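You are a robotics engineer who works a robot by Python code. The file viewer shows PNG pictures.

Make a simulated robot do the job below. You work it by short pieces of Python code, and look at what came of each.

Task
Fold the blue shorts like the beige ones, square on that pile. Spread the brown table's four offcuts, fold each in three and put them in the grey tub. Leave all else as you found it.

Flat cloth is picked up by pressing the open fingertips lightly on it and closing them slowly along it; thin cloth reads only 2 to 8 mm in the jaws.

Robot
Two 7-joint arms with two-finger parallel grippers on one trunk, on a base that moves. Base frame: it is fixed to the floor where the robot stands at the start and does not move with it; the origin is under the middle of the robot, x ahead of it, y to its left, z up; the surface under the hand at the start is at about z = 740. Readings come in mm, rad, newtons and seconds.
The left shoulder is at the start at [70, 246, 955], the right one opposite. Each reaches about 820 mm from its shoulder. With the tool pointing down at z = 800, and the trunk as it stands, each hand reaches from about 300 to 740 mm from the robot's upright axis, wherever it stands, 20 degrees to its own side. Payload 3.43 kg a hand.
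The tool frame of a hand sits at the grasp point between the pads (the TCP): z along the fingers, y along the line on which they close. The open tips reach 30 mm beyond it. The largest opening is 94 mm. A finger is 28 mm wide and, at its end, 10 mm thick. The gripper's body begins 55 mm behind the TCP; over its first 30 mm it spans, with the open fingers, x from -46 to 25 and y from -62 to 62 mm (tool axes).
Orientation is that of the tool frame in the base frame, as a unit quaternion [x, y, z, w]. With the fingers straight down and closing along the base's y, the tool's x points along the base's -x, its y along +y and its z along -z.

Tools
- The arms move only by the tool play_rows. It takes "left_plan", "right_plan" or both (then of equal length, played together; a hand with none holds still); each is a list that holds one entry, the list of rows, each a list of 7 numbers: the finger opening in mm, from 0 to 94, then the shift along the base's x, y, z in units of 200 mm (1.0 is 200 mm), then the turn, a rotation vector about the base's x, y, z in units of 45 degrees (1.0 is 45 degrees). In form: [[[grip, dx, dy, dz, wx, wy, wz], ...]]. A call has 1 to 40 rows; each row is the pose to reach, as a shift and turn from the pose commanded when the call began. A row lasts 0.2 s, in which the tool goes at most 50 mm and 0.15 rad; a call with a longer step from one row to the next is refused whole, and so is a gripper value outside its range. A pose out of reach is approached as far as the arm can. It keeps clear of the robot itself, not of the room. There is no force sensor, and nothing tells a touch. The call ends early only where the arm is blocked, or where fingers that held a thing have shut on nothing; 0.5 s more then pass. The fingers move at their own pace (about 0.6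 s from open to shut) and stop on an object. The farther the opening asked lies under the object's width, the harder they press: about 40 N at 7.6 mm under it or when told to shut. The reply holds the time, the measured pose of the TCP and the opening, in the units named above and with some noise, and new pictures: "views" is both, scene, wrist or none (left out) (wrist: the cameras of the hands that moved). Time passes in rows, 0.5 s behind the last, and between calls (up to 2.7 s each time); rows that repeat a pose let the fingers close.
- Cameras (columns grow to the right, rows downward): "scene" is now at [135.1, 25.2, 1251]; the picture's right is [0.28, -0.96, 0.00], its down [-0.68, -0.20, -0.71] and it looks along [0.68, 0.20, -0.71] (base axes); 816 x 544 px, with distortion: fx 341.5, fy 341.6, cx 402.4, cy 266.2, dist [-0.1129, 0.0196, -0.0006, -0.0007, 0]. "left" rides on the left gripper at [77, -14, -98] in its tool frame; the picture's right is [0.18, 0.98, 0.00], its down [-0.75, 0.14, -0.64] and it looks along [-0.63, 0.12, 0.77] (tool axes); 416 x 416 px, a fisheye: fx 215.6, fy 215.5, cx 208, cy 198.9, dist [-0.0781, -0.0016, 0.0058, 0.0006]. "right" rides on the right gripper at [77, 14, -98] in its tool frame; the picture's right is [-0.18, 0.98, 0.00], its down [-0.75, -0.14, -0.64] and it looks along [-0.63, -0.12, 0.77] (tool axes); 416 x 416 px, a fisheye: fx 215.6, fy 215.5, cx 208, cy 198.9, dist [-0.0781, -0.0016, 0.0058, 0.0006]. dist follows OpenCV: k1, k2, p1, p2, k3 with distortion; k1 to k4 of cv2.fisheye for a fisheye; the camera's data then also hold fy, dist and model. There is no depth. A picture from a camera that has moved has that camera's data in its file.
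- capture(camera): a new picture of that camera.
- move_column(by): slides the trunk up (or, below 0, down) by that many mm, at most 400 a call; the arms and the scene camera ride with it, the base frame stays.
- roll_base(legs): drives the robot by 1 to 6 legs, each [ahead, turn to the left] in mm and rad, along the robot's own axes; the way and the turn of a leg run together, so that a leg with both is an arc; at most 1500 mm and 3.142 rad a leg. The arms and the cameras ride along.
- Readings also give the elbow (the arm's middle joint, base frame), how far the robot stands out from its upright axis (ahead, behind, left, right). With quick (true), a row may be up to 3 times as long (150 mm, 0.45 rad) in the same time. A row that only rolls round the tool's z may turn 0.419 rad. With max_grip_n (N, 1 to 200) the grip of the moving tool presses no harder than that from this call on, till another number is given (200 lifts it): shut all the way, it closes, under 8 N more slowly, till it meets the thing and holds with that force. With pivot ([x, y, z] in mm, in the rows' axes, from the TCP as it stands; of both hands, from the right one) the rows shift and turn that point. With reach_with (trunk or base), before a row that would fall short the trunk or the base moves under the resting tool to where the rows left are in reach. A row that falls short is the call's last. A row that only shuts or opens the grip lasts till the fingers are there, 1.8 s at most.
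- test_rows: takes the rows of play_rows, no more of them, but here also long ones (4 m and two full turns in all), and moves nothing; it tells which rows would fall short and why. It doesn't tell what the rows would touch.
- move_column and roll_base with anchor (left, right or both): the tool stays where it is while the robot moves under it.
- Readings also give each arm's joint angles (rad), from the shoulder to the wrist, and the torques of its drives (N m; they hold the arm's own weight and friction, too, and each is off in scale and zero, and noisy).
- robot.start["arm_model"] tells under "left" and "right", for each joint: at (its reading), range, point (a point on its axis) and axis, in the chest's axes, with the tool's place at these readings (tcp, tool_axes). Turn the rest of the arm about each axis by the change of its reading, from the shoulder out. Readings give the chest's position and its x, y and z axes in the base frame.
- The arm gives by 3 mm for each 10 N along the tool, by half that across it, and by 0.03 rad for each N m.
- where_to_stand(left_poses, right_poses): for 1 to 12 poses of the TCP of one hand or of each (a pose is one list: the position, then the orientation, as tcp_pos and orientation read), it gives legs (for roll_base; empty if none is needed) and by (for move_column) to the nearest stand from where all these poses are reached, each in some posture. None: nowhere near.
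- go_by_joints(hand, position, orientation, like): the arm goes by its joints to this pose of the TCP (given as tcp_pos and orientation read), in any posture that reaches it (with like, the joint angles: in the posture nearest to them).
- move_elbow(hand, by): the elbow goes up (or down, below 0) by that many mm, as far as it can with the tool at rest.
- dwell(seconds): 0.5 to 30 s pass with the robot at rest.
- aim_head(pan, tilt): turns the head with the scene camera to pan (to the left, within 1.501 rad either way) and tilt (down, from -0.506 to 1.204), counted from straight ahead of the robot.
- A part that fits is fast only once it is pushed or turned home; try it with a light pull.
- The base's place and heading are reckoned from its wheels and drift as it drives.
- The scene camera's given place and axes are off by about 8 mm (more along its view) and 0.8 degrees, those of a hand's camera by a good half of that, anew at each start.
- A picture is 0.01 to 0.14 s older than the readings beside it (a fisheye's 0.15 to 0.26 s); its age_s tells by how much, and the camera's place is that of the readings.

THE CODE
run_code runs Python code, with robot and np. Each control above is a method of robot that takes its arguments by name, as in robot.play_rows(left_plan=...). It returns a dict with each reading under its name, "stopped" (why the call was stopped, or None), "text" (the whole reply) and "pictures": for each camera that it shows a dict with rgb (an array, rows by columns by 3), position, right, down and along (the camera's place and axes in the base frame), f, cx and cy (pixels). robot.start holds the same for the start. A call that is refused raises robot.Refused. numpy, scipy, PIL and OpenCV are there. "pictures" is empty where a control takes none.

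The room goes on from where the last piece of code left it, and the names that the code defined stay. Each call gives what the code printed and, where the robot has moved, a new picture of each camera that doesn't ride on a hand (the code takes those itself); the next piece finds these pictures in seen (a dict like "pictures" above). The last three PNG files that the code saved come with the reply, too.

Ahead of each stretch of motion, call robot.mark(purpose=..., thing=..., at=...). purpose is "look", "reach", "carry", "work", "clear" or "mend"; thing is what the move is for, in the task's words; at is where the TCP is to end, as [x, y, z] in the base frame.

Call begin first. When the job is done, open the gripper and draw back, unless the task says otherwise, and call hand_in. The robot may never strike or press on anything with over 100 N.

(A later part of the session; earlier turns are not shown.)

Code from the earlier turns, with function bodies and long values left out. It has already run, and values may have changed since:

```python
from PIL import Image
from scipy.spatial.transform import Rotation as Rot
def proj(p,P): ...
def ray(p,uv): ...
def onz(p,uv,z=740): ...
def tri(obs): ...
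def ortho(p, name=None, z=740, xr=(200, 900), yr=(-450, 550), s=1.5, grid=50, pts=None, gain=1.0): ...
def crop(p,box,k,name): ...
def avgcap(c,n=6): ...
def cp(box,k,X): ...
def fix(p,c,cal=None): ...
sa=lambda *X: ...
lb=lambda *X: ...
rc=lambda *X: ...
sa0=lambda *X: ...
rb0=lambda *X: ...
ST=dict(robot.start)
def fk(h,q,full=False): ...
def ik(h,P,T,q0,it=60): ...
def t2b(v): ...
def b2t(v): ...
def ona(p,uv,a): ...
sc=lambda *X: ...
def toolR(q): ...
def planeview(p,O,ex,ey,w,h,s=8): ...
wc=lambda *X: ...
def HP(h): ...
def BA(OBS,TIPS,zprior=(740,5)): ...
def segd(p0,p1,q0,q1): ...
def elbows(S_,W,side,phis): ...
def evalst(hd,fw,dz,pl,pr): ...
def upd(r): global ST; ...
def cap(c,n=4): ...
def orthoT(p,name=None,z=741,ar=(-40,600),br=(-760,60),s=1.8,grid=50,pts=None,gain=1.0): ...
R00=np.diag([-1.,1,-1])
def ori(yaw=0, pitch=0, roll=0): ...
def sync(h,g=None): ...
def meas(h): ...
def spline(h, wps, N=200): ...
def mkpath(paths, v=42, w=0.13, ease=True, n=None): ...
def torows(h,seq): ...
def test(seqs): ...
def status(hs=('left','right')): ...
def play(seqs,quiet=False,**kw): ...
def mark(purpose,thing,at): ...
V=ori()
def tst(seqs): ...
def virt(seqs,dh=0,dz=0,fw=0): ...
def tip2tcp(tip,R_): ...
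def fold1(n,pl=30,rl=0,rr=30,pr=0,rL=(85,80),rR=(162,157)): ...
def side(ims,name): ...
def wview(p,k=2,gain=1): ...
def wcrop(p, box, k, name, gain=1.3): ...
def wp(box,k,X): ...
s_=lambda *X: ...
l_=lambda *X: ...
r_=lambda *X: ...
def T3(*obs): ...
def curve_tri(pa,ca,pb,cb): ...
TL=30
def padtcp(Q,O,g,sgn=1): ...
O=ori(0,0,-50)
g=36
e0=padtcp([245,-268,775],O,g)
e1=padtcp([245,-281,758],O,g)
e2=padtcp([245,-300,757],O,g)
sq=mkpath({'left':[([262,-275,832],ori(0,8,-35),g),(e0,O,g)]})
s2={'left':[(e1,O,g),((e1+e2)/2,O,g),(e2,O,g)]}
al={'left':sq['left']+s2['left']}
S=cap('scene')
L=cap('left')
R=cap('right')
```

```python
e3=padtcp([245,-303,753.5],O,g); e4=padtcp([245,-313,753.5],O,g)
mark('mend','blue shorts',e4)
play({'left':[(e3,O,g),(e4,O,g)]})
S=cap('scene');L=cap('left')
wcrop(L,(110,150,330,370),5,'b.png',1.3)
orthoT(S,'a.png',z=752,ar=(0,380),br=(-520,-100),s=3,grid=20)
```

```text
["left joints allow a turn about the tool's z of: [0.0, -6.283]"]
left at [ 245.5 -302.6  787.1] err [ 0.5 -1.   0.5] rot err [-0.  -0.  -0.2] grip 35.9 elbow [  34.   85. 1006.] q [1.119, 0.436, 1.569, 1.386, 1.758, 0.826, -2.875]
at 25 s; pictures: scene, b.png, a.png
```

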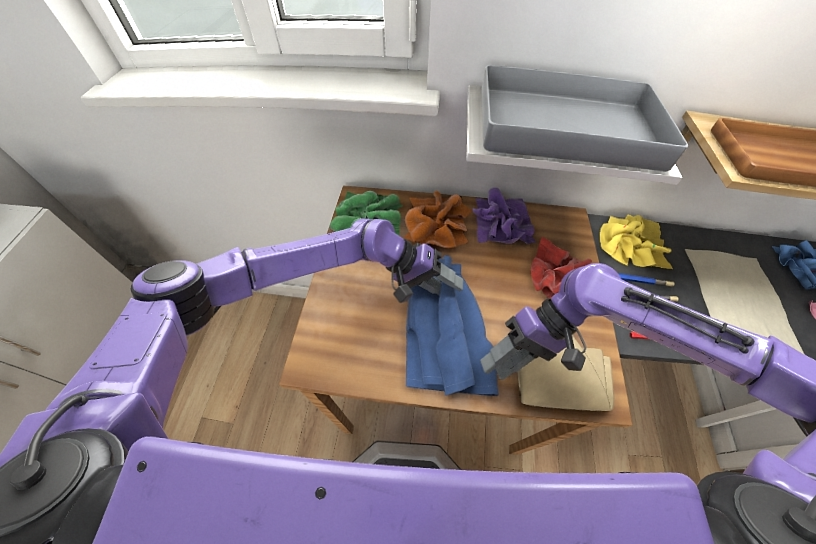

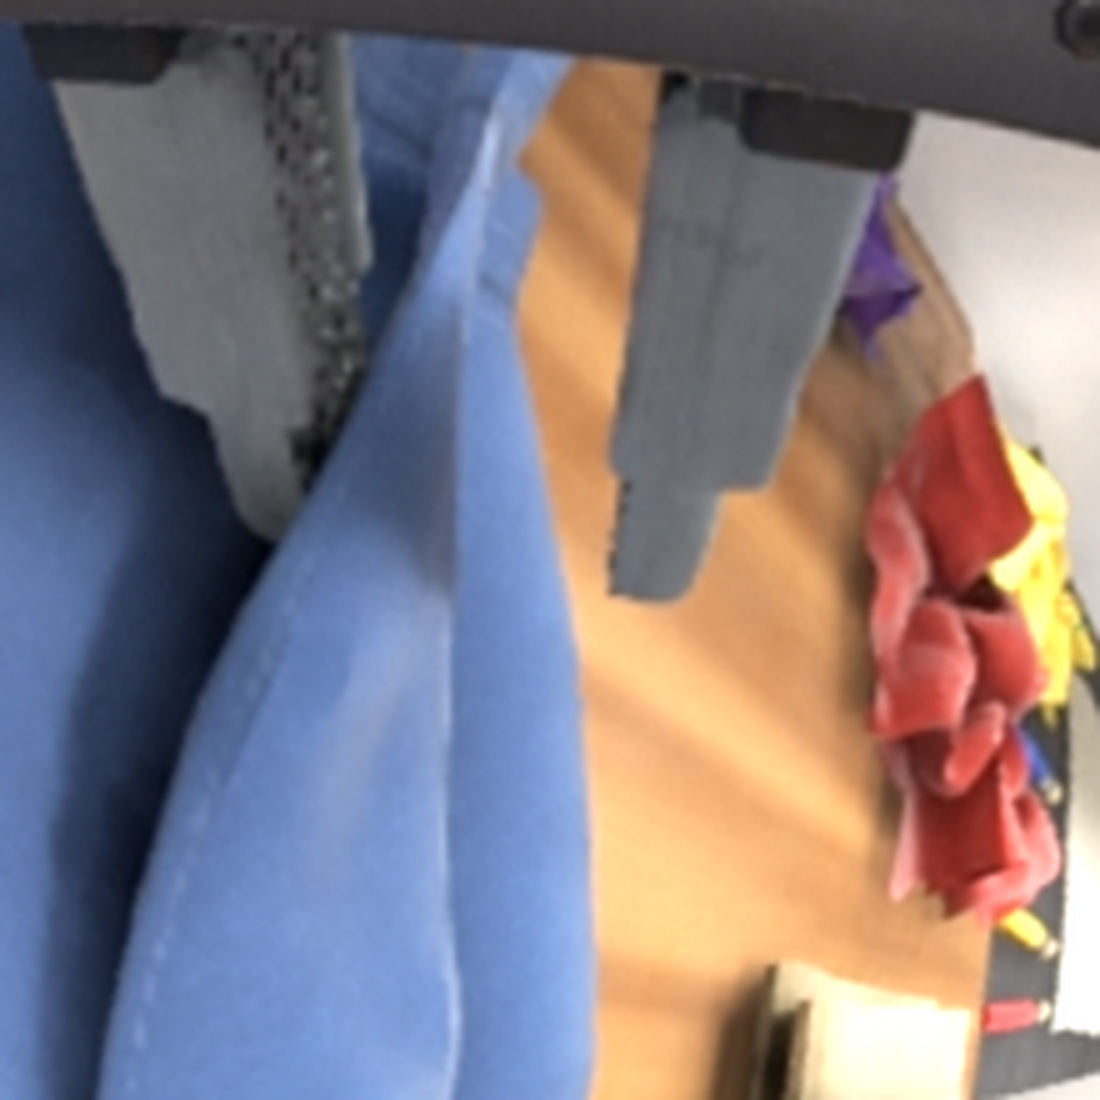

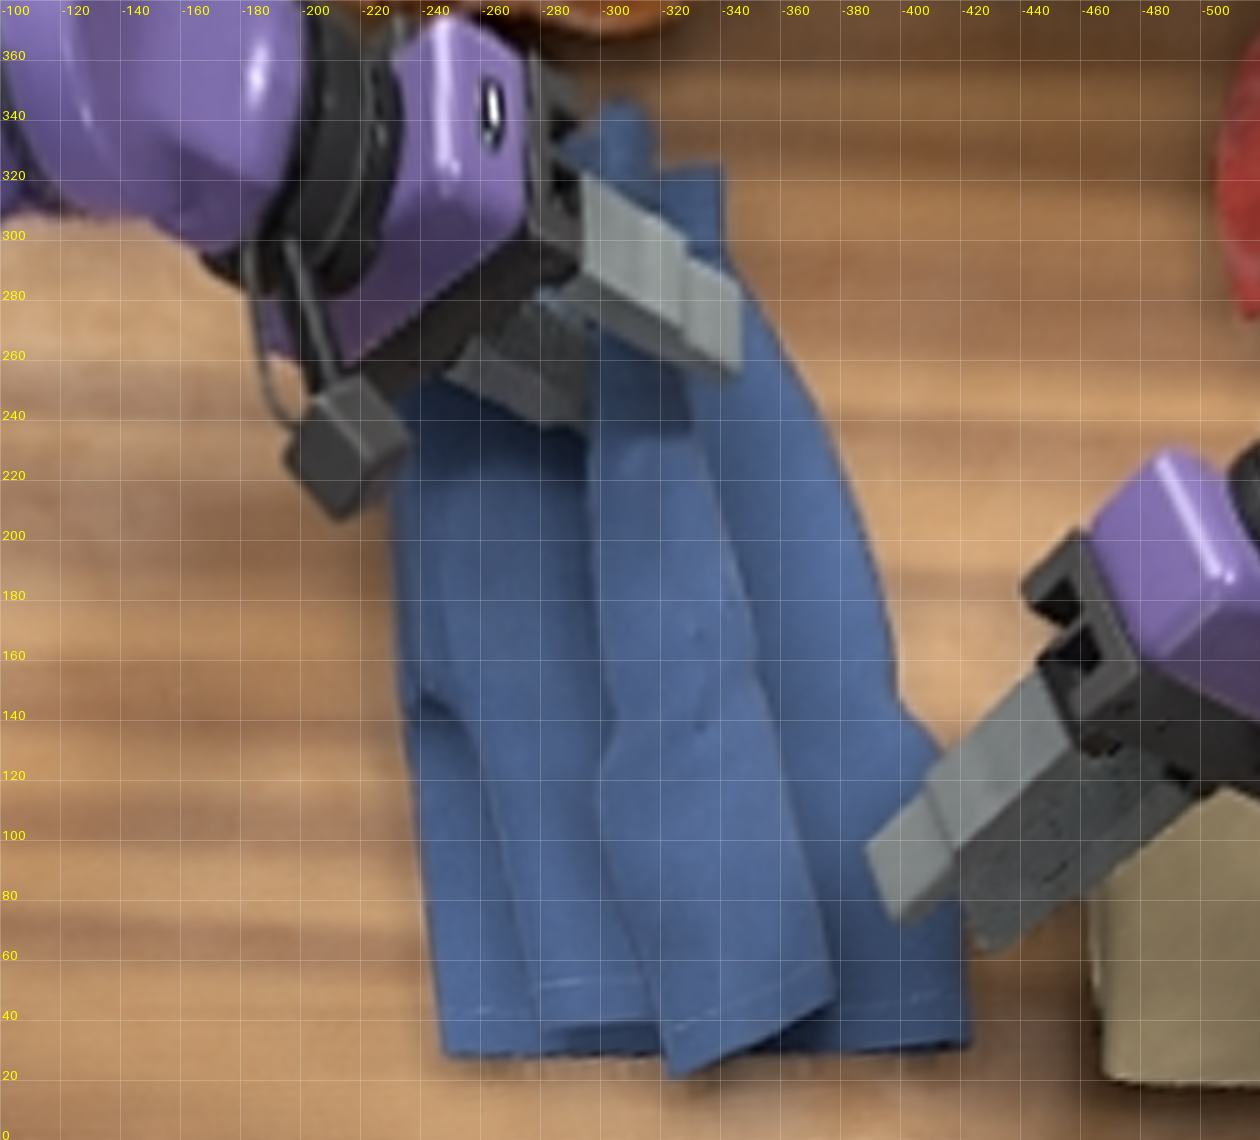

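```python
Q=np.array([245,-313,754.5])
cl=[(padtcp(Q,O,18),O,26),(padtcp(Q,O,6),O,14),(padtcp(Q,O,3),O,0),(padtcp(Q,O,3),O,0)]
mark('mend','blue shorts',tip2tcp([240,-305,835],V))
play({'left':cl})
if ST['left_grip_width']>0.8:
    O1=ori(0,0,-30);O2=ori(0,0,-5)
    sq=mkpath({'left':[(tip2tcp([243,-318,795],O1),O1,0),(tip2tcp([238,-305,835],O2),O2,0)]},v=20)
    play(sq)
S=cap('scene');L=cap('left');R=cap('right');side([wview(L),wview(R)],'a.png')
orthoT(S,'b.png',z=752,ar=(0,380),br=(-520,-100),s=3,grid=20)
```

```text
["left joints allow a turn about the tool's z of: [0.0, -6.283]"]
left at [ 244.7 -291.6  775. ] err [-0.3 -0.7  0.1] rot err [-0.  -0.  -0.2] grip 2.6 elbow [  28.   89. 1000.] q [1.093, 0.454, 1.574, 1.375, 1.77, 0.827, -2.92]
["left joints allow a turn about the tool's z of: [0.524, -6.283]"]
left at [ 238.2 -302.7  865.4] err [ 0.2 -0.3  0.5] rot err [ 0.1 -0.   0.1] grip 2.6 elbow [  82.   -5. 1153.] q [1.702, 0.105, 1.206, 1.377, 1.415, 1.393, -2.395]
at 28 s; pictures: scene, a.png, b.png
```

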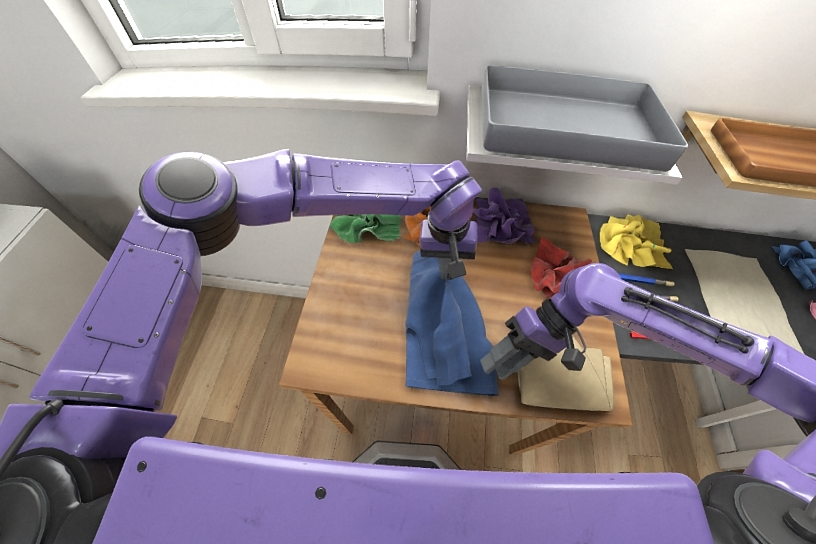

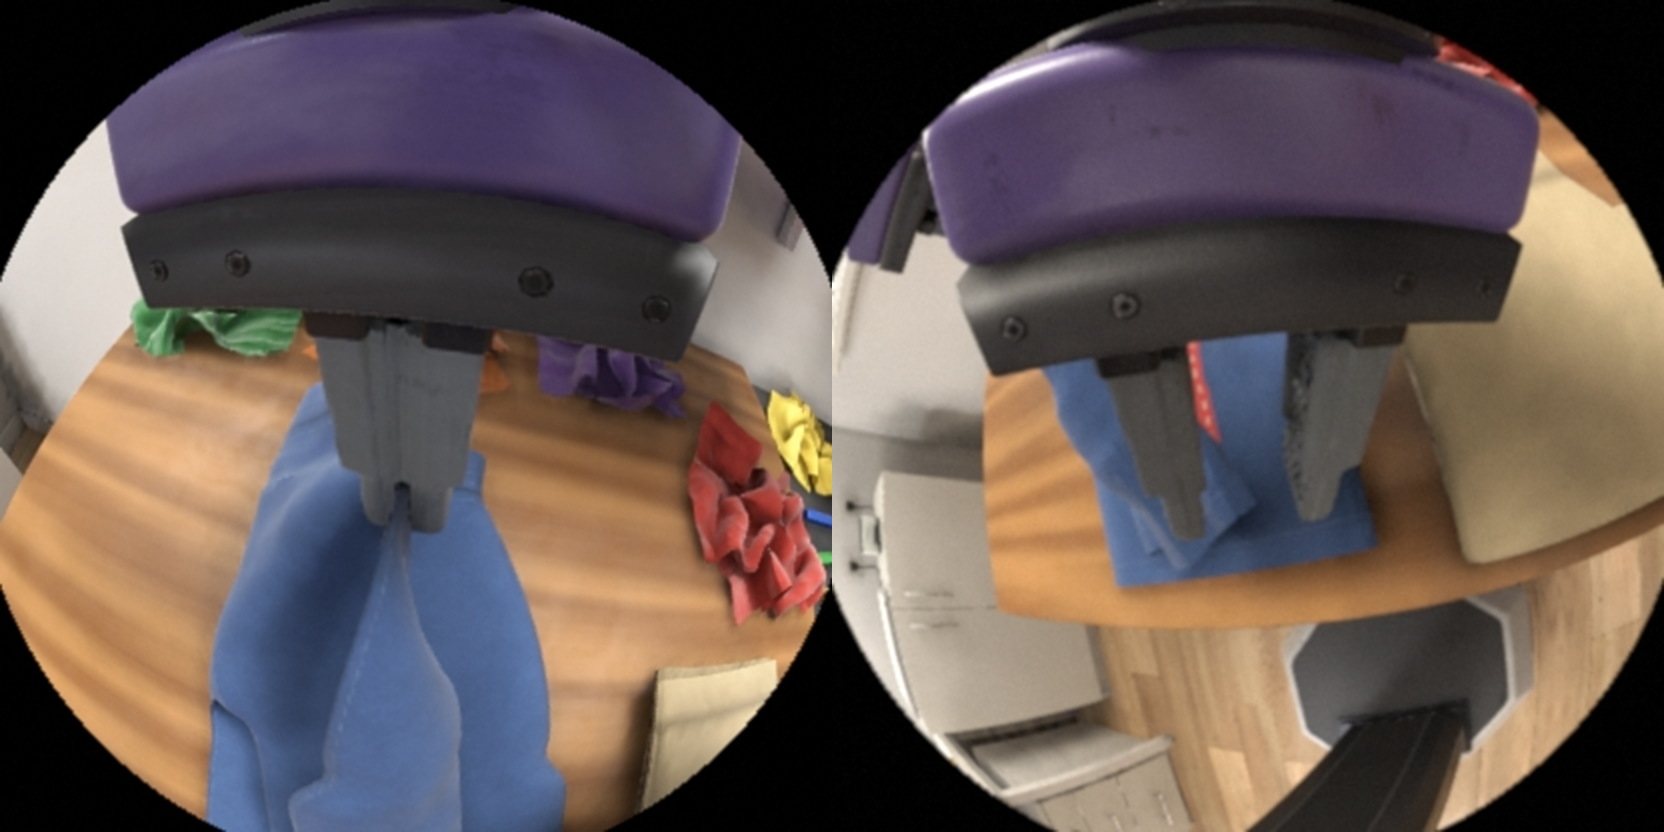

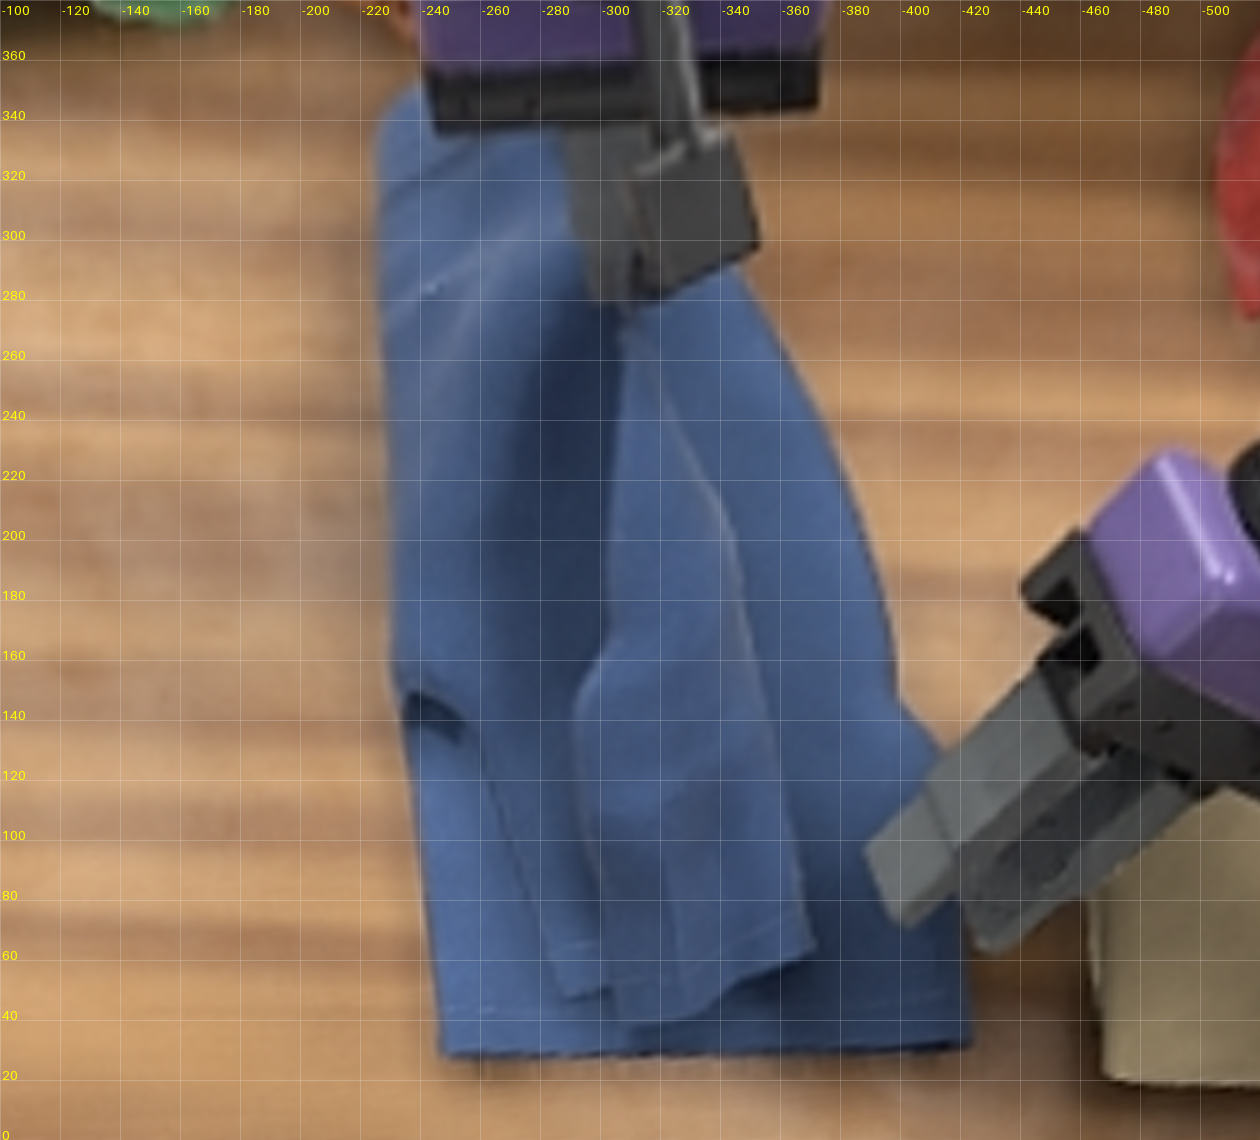

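```python
S=cap('scene',8);L=cap('left',8);R=cap('right',8)
crop(S,(395,250,515,410),8,'a.png')
wcrop(L,(70,250,340,416),5,'b.png',1.5);wcrop(R,(100,160,280,310),8,'c.png',1.4)
```

```text
at 28 s; pictures: a.png, b.png, c.png
```

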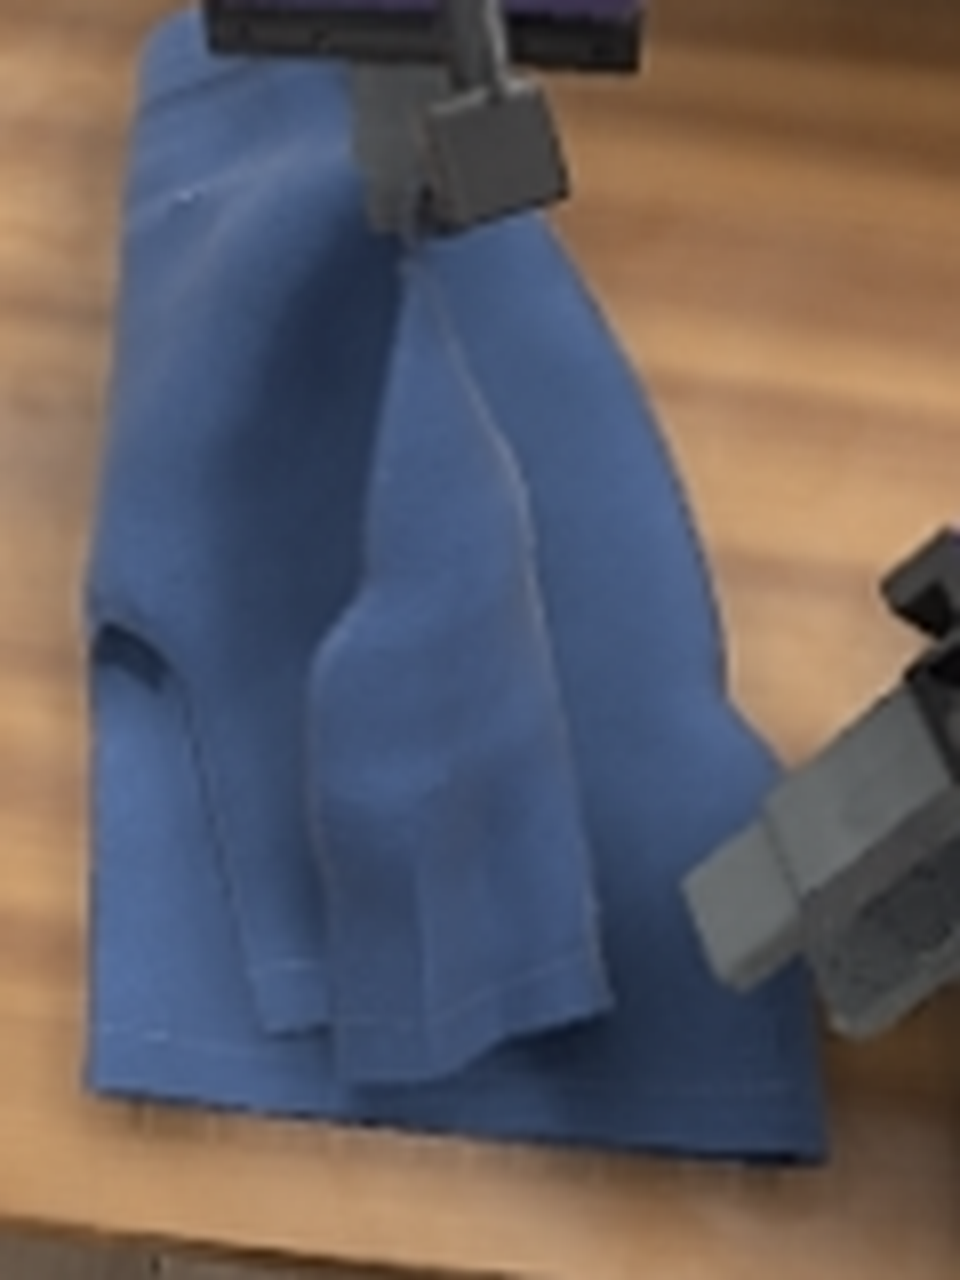

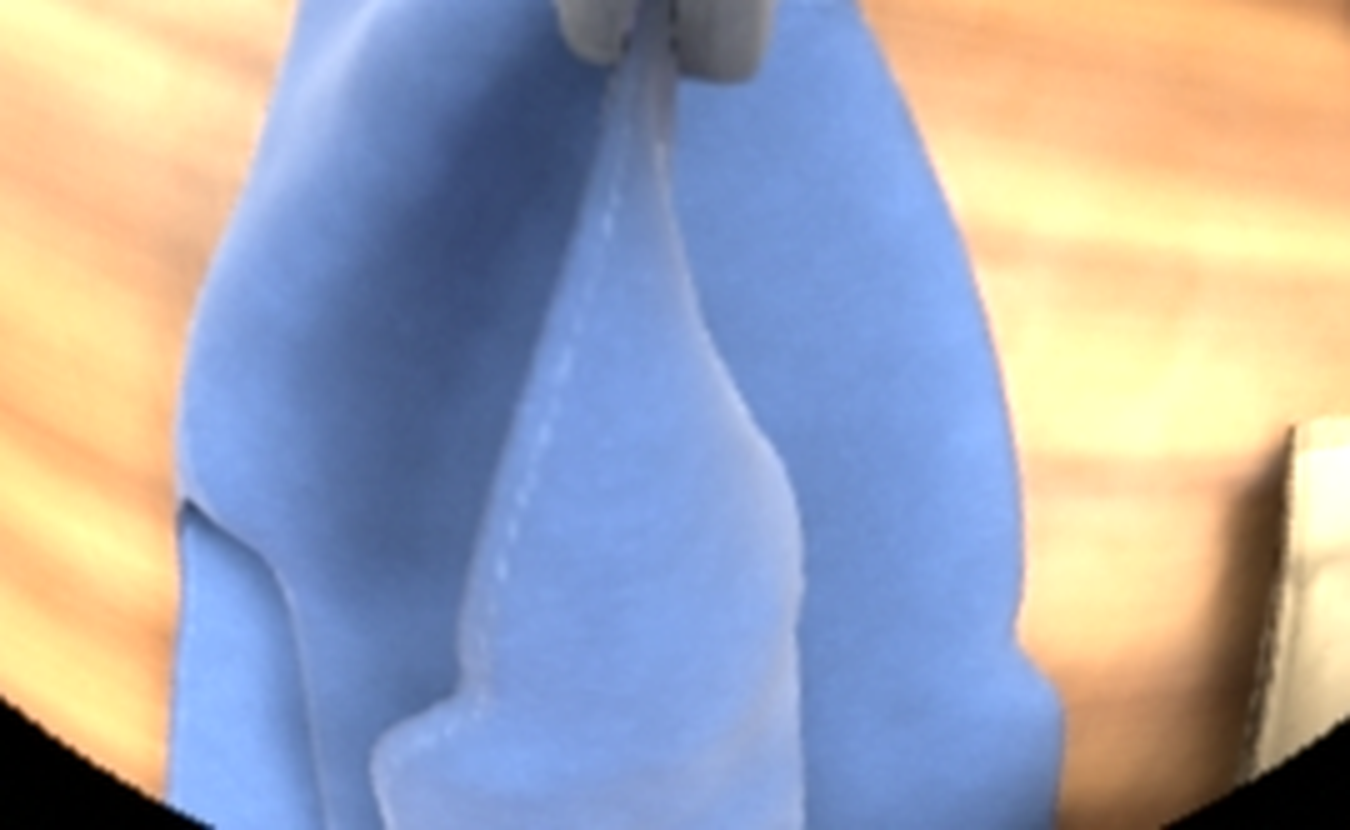

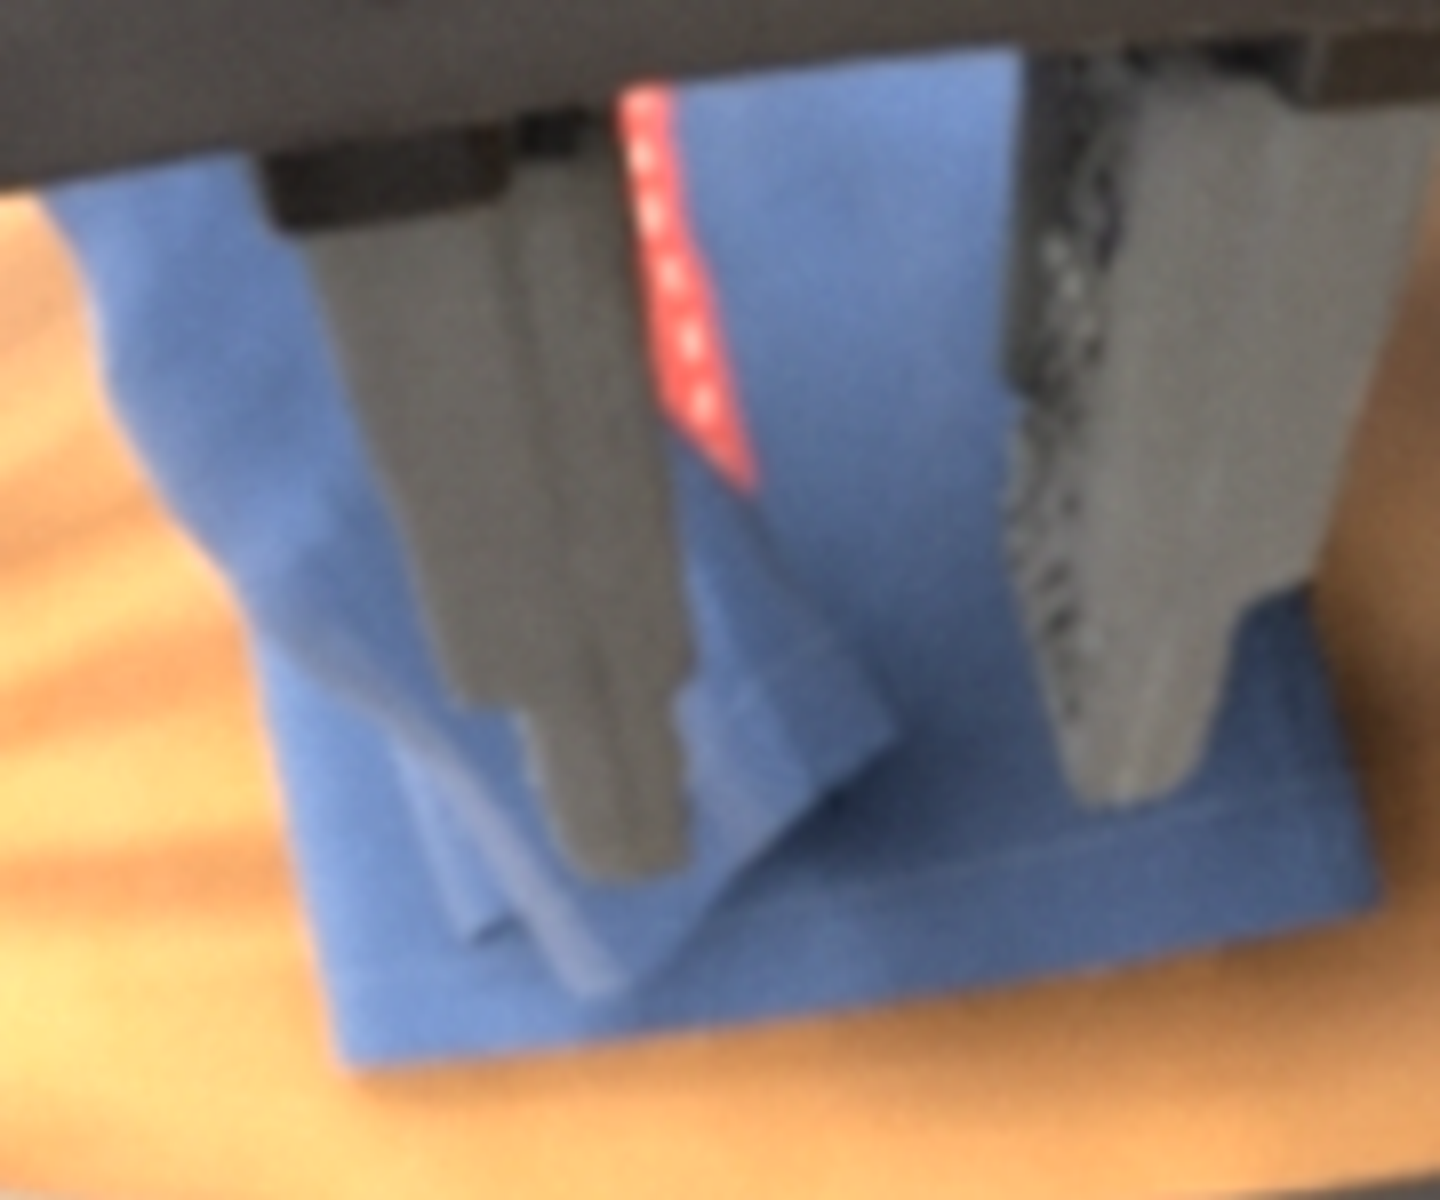

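```python
r_=lambda *X:wp((100,160),8,X)
print('notch',T3((S,s_(362,595)),(L,l_(458,698))))
print('hip',T3((S,s_(315,660)),(L,l_(372,755))))
print('corner',T3((S,s_(337,1085)),(R,r_(588,998))))
print('crease',T3((S,s_(612,1002)),(R,r_(900,735))))
print('inseam',T3((S,s_(268,1035)),(R,r_(470,942))))
print(curve_tri(R,[r_(540,935),r_(470,840),r_(400,750),r_(310,680),r_(240,600),r_(170,500),r_(110,400)],S,[s_(337,1085),s_(330,950),s_(322,860),s_(308,780),s_(315,660),s_(362,595),s_(375,470)]))
```

```text
notch (array([ 136.5, -298.5,  815.3]), [1.1, 1.1])
hip (array([ 121.1, -288.8,  809.5]), [1.2, 1.2])
corner (array([  39.1, -307. ,  743.2]), [0.0, 0.0])
crease (array([  65.7, -371.6,  750.9]), [0.6, 0.6])
inseam (array([  48.9, -289. ,  747.4]), [0.8, 0.8])
[(array([  49., -305.,  749.]), 0.1), (array([  64., -302.,  758.]), 0.4), (array([  78., -299.,  766.]), 0.1), (array([  88., -296.,  778.]), 0.1), (array([  99., -292.,  786.]), 0.3), (array([ 113., -291.,  797.]), 0.1), (array([ 125., -292.,  807.]), 0.2)]
at 28 s; pictures: none, as the robot has not moved
```

```python
def ori2(pitch,roll,yaw=0): return Rot.from_euler('ZYX',[yaw,-pitch,roll],degrees=True).as_matrix()@R00
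O=ori2(26,-50); g=40
p0=padtcp([76,-268,790],O,g); p1=padtcp([83,-284,764],O,g); p2=padtcp([85,-300,762],O,g);p3=padtcp([86,-315,762],O,g)
sq=mkpath({'right':[([52,-335,850],ori2(4,-10),g),([50,-265,838],ori2(20,-42),g),(p0,O,g)]},w=.14)
al={'right':sq['right']+[(p1,O,g),(p2,O,g),(p3,O,g)]}
print(len(al['right']),p3,tst(al))
```

```text
17 [  70.83037813 -304.8744189   793.10233399] every row is in reach
at 28 s; pictures: scene
```

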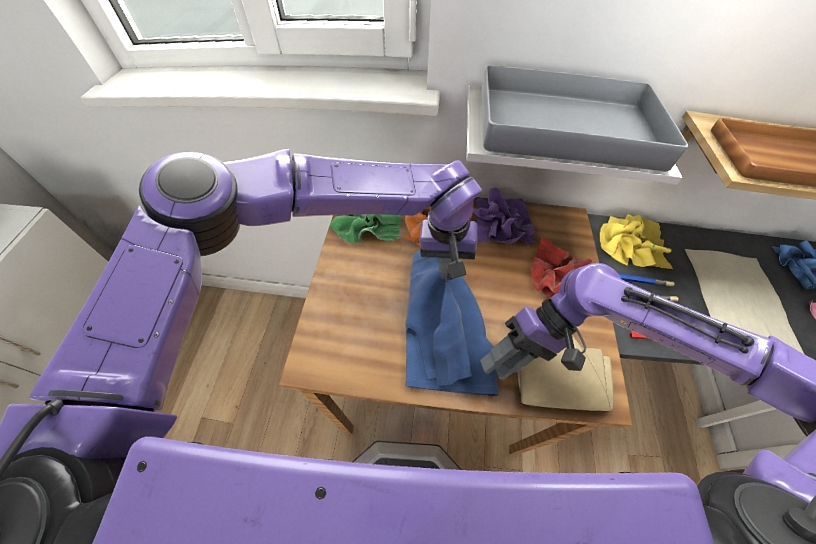

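```python
mark('mend','blue shorts',p3)
play(al)
S=cap('scene');L=cap('left');R=cap('right');side([wview(L),wview(R)],'a.png')
wcrop(R,(110,150,330,370),5,'b.png',1.4)
```

```text
["right joints allow a turn about the tool's z of: [0.175, -6.283]"]
right at [  70.7 -305.8  793.2] err [-0.1 -1.   0.1] rot err [0.  0.1 0.3] grip 39.2 elbow [  91. -403. 1124.] q [1.639, -0.267, 0.873, 1.679, -0.705, -2.269, 3.004]
at 31 s; pictures: scene, a.png, b.png
```

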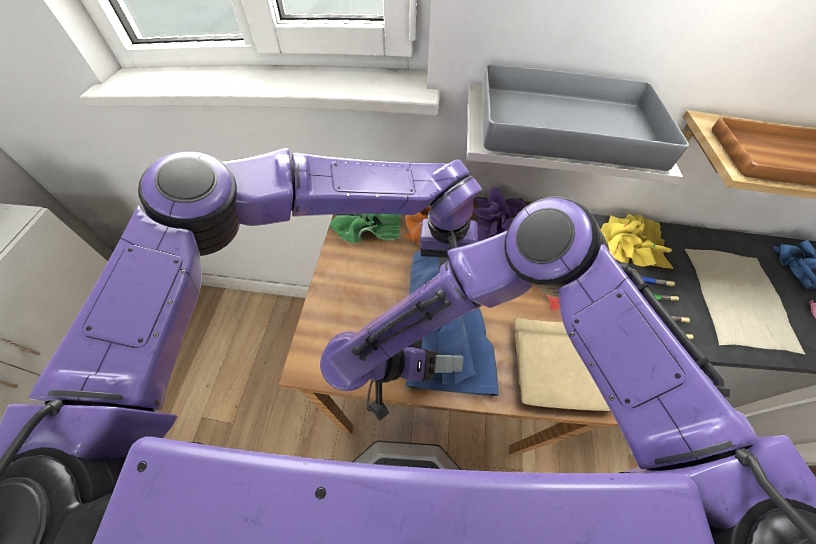

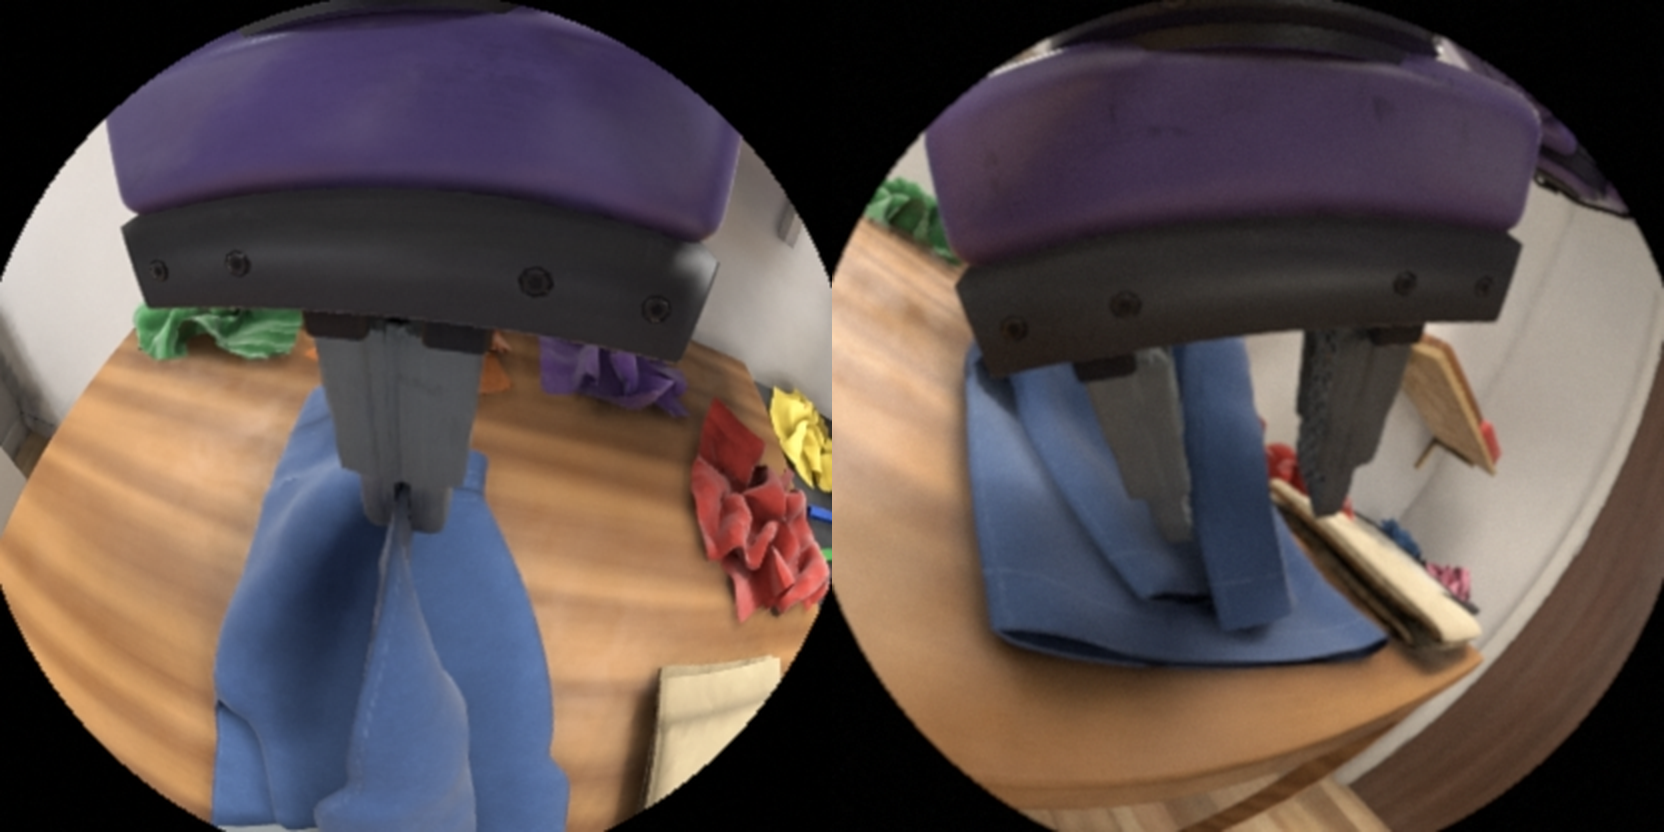

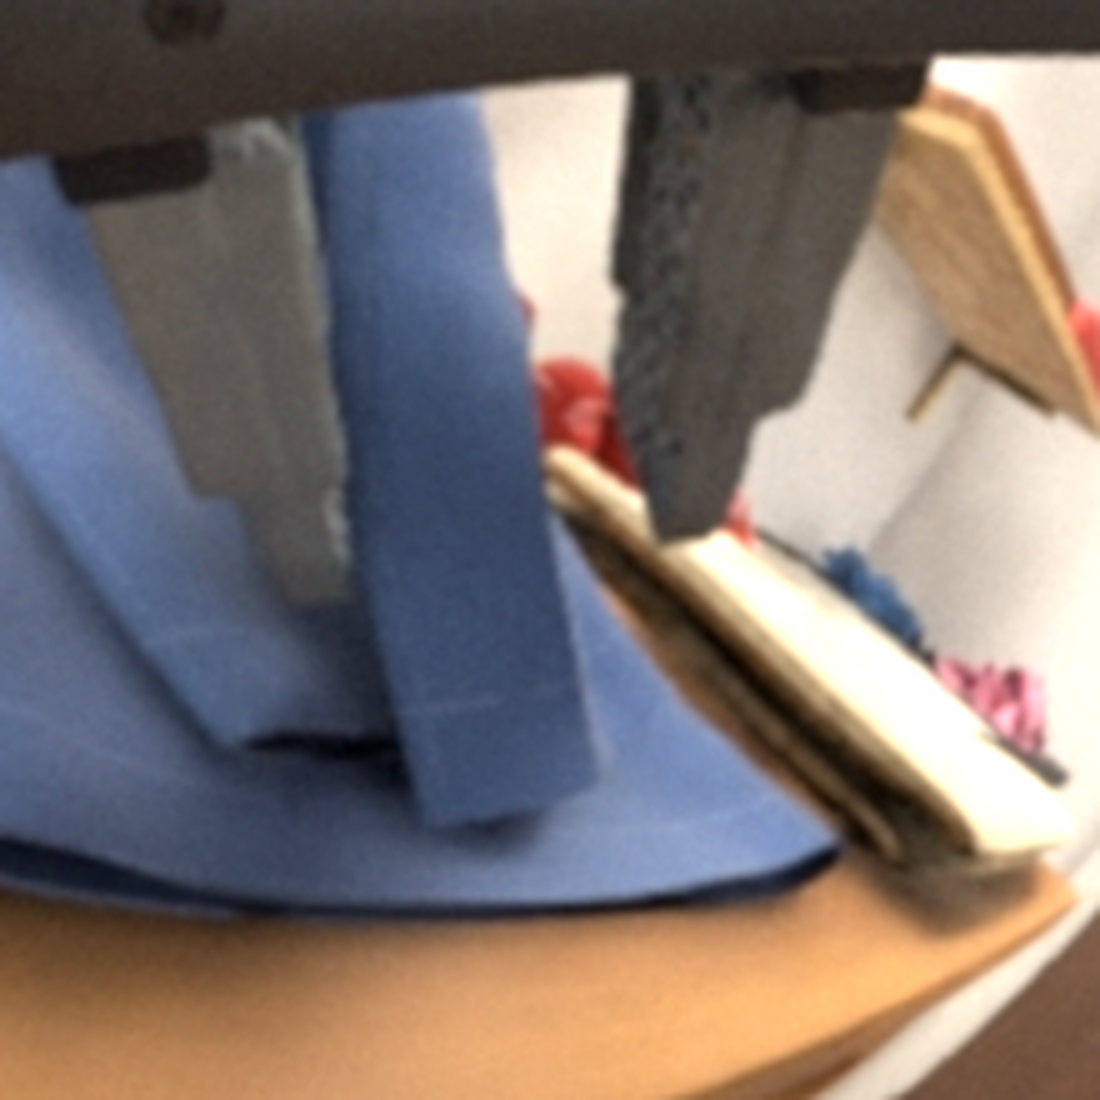

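```python
Q=np.array([87,-321,762])
cl=[(padtcp(Q,O,30),O,40),(padtcp(Q,O,16),O,27),(padtcp(Q,O,6),O,14),(padtcp(Q,O,3),O,0),(padtcp(Q,O,3),O,0)]
mark('mend','blue shorts',cl[-1][0])
play({'right':cl})
S=cap('scene');L=cap('left');R=cap('right');side([wview(L),wview(R)],'a.png')
wcrop(R,(110,150,330,370),5,'b.png',1.4)
```

```text
["right joints allow a turn about the tool's z of: [0.175, -6.283]"]
right at [  78.1 -299.3  780.1] err [ 0.1 -0.4 -0.3] rot err [-0.2  0.1  0.1] grip 2.2 elbow [  89. -397. 1112.] q [1.597, -0.288, 0.853, 1.606, -0.731, -2.264, 2.971]
at 33 s; pictures: scene, a.png, b.png
```

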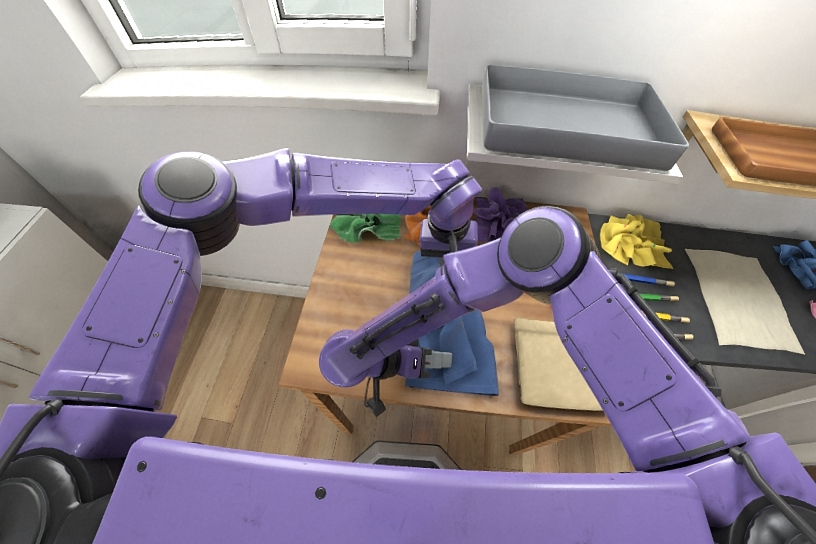

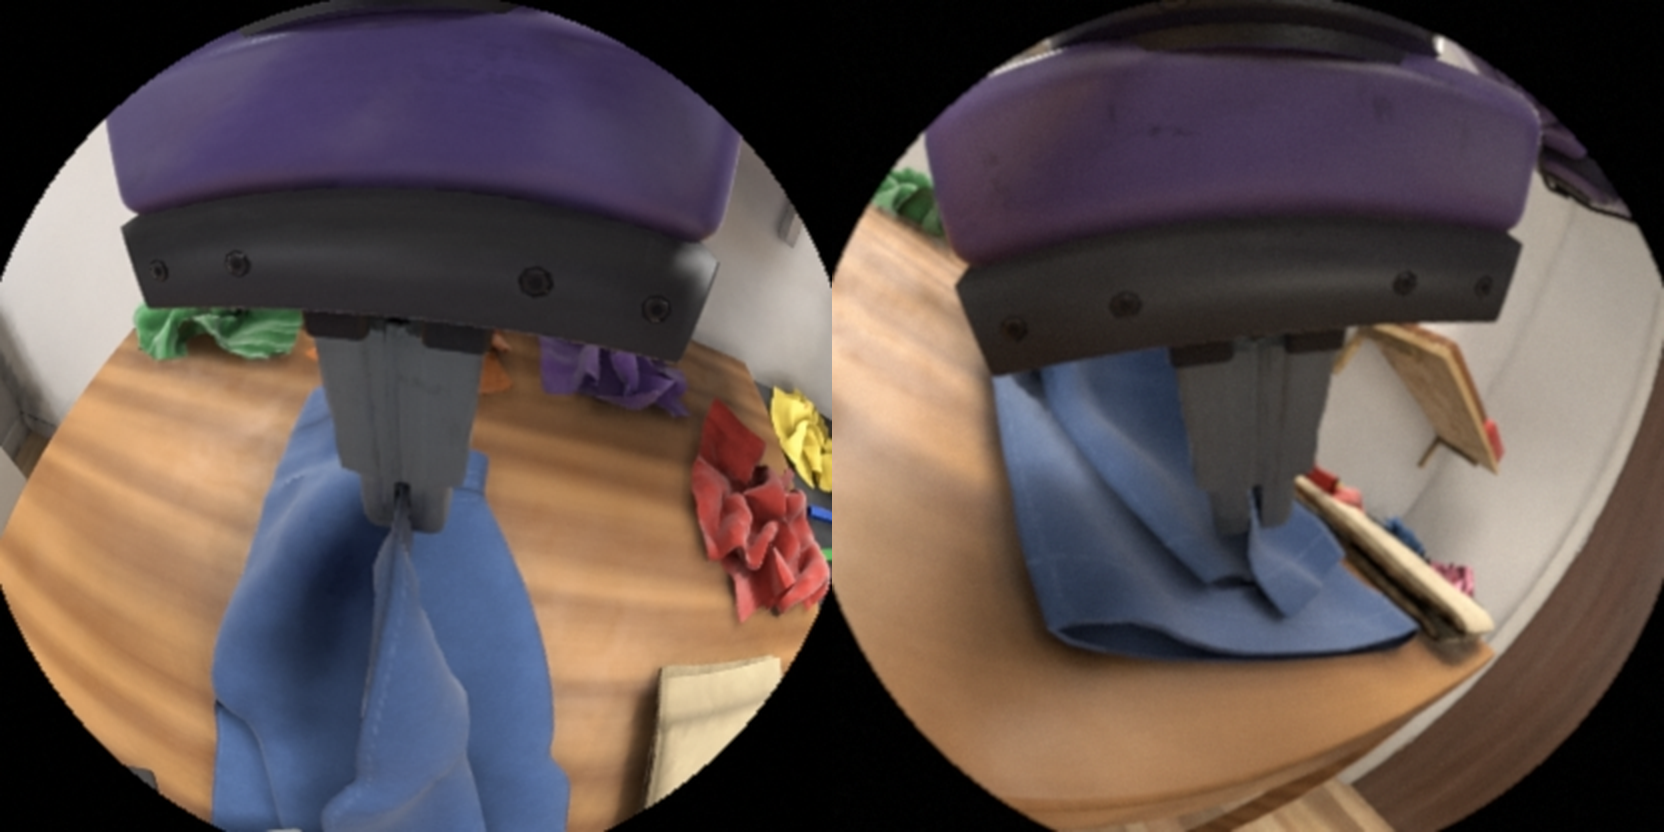

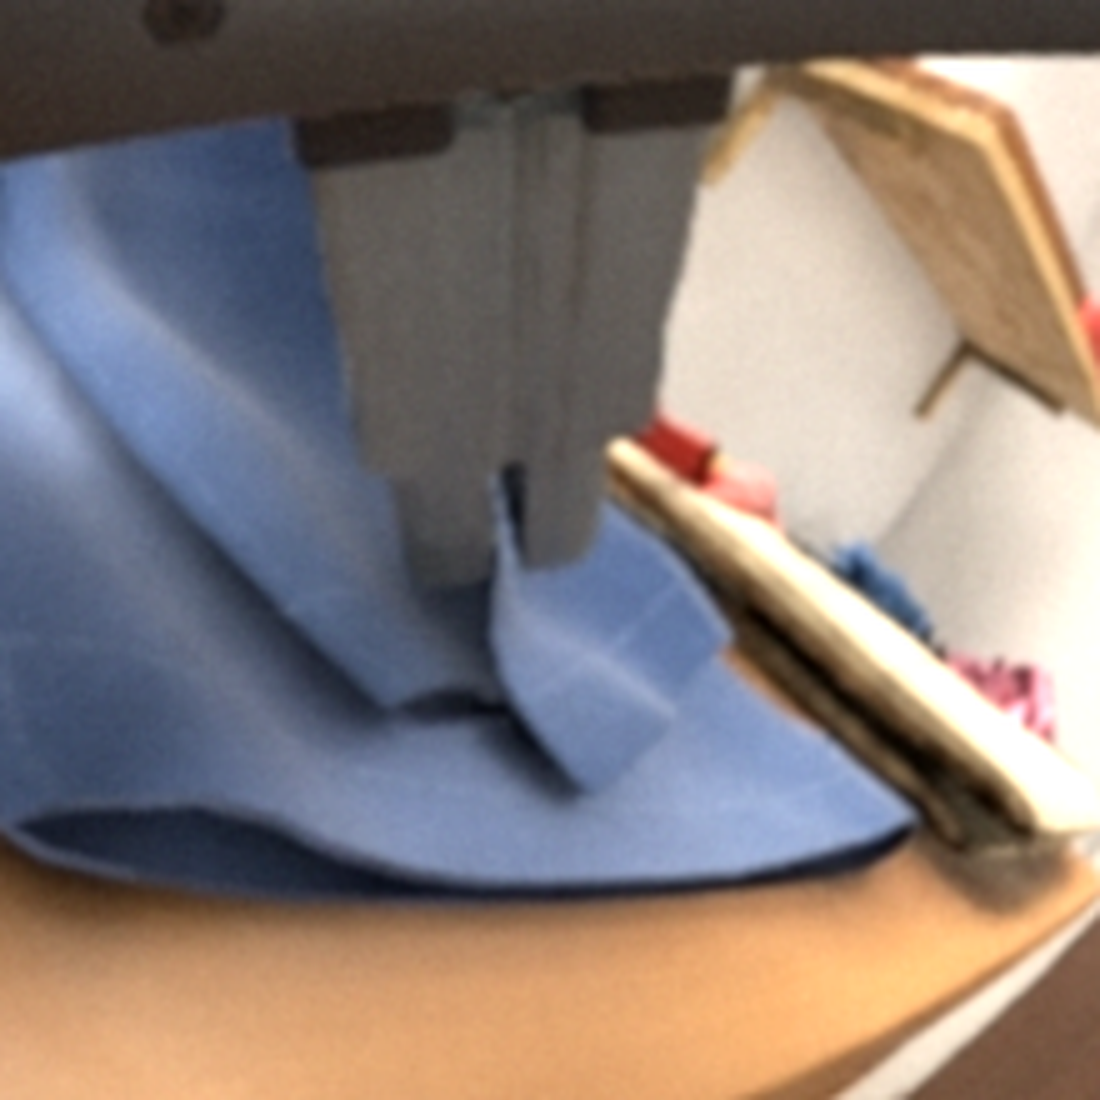

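```python
Oa=ori2(16,-32);Ob=ori2(5,-12)
sq=mkpath({'left':[(tip2tcp([241,-285,850],ori(0,0,-5)),ori(0,0,-5),0),(tip2tcp([244,-250,866],ori(0,0,-5)),ori(0,0,-5),0),(tip2tcp([245,-222,872],ori(0,0,-5)),ori(0,0,-5),0)],
           'right':[(tip2tcp([84,-308,835],Oa),Oa,0),(tip2tcp([86,-262,895],Ob),Ob,0),(tip2tcp([88,-218,921],ori(0,0,-5)),ori(0,0,-5),0)]},v=30)
t=tst(sq);print(len(sq['left']),t)
if t.startswith('every'):
    mark('mend','blue shorts',sq['right'][-1][0])
    play(sq)
    S=cap('scene');L=cap('left');R=cap('right');side([wview(L),wview(R)],'a.png')
    orthoT(S,'b.png',z=746,ar=(0,380),br=(-520,-100),s=3,grid=20)
```

```text
9 every row is in reach
["left joints allow a turn about the tool's z of: [0.349, -5.585]", "right joints allow a turn about the tool's z of: [1.571, -5.934]"]
left at [ 244.5 -220.3  902.5] err [-0.5 -0.9  0.6] rot err [-0.   0.1  0.1] grip 2.6 elbow [  64.   66. 1180.] q [1.803, 0.354, 1.194, 1.56, 1.436, 1.431, -2.498]
right at [  88.7 -216.5  951.1] err [ 0.7 -1.1  0.2] rot err [ 0.1  0.1 -0.1] grip 2.2 elbow [ 111. -532. 1179.] q [1.768, 0.215, 1.456, 1.894, -0.81, -1.848, 2.307]
at 36 s; pictures: scene, a.png, b.png
```

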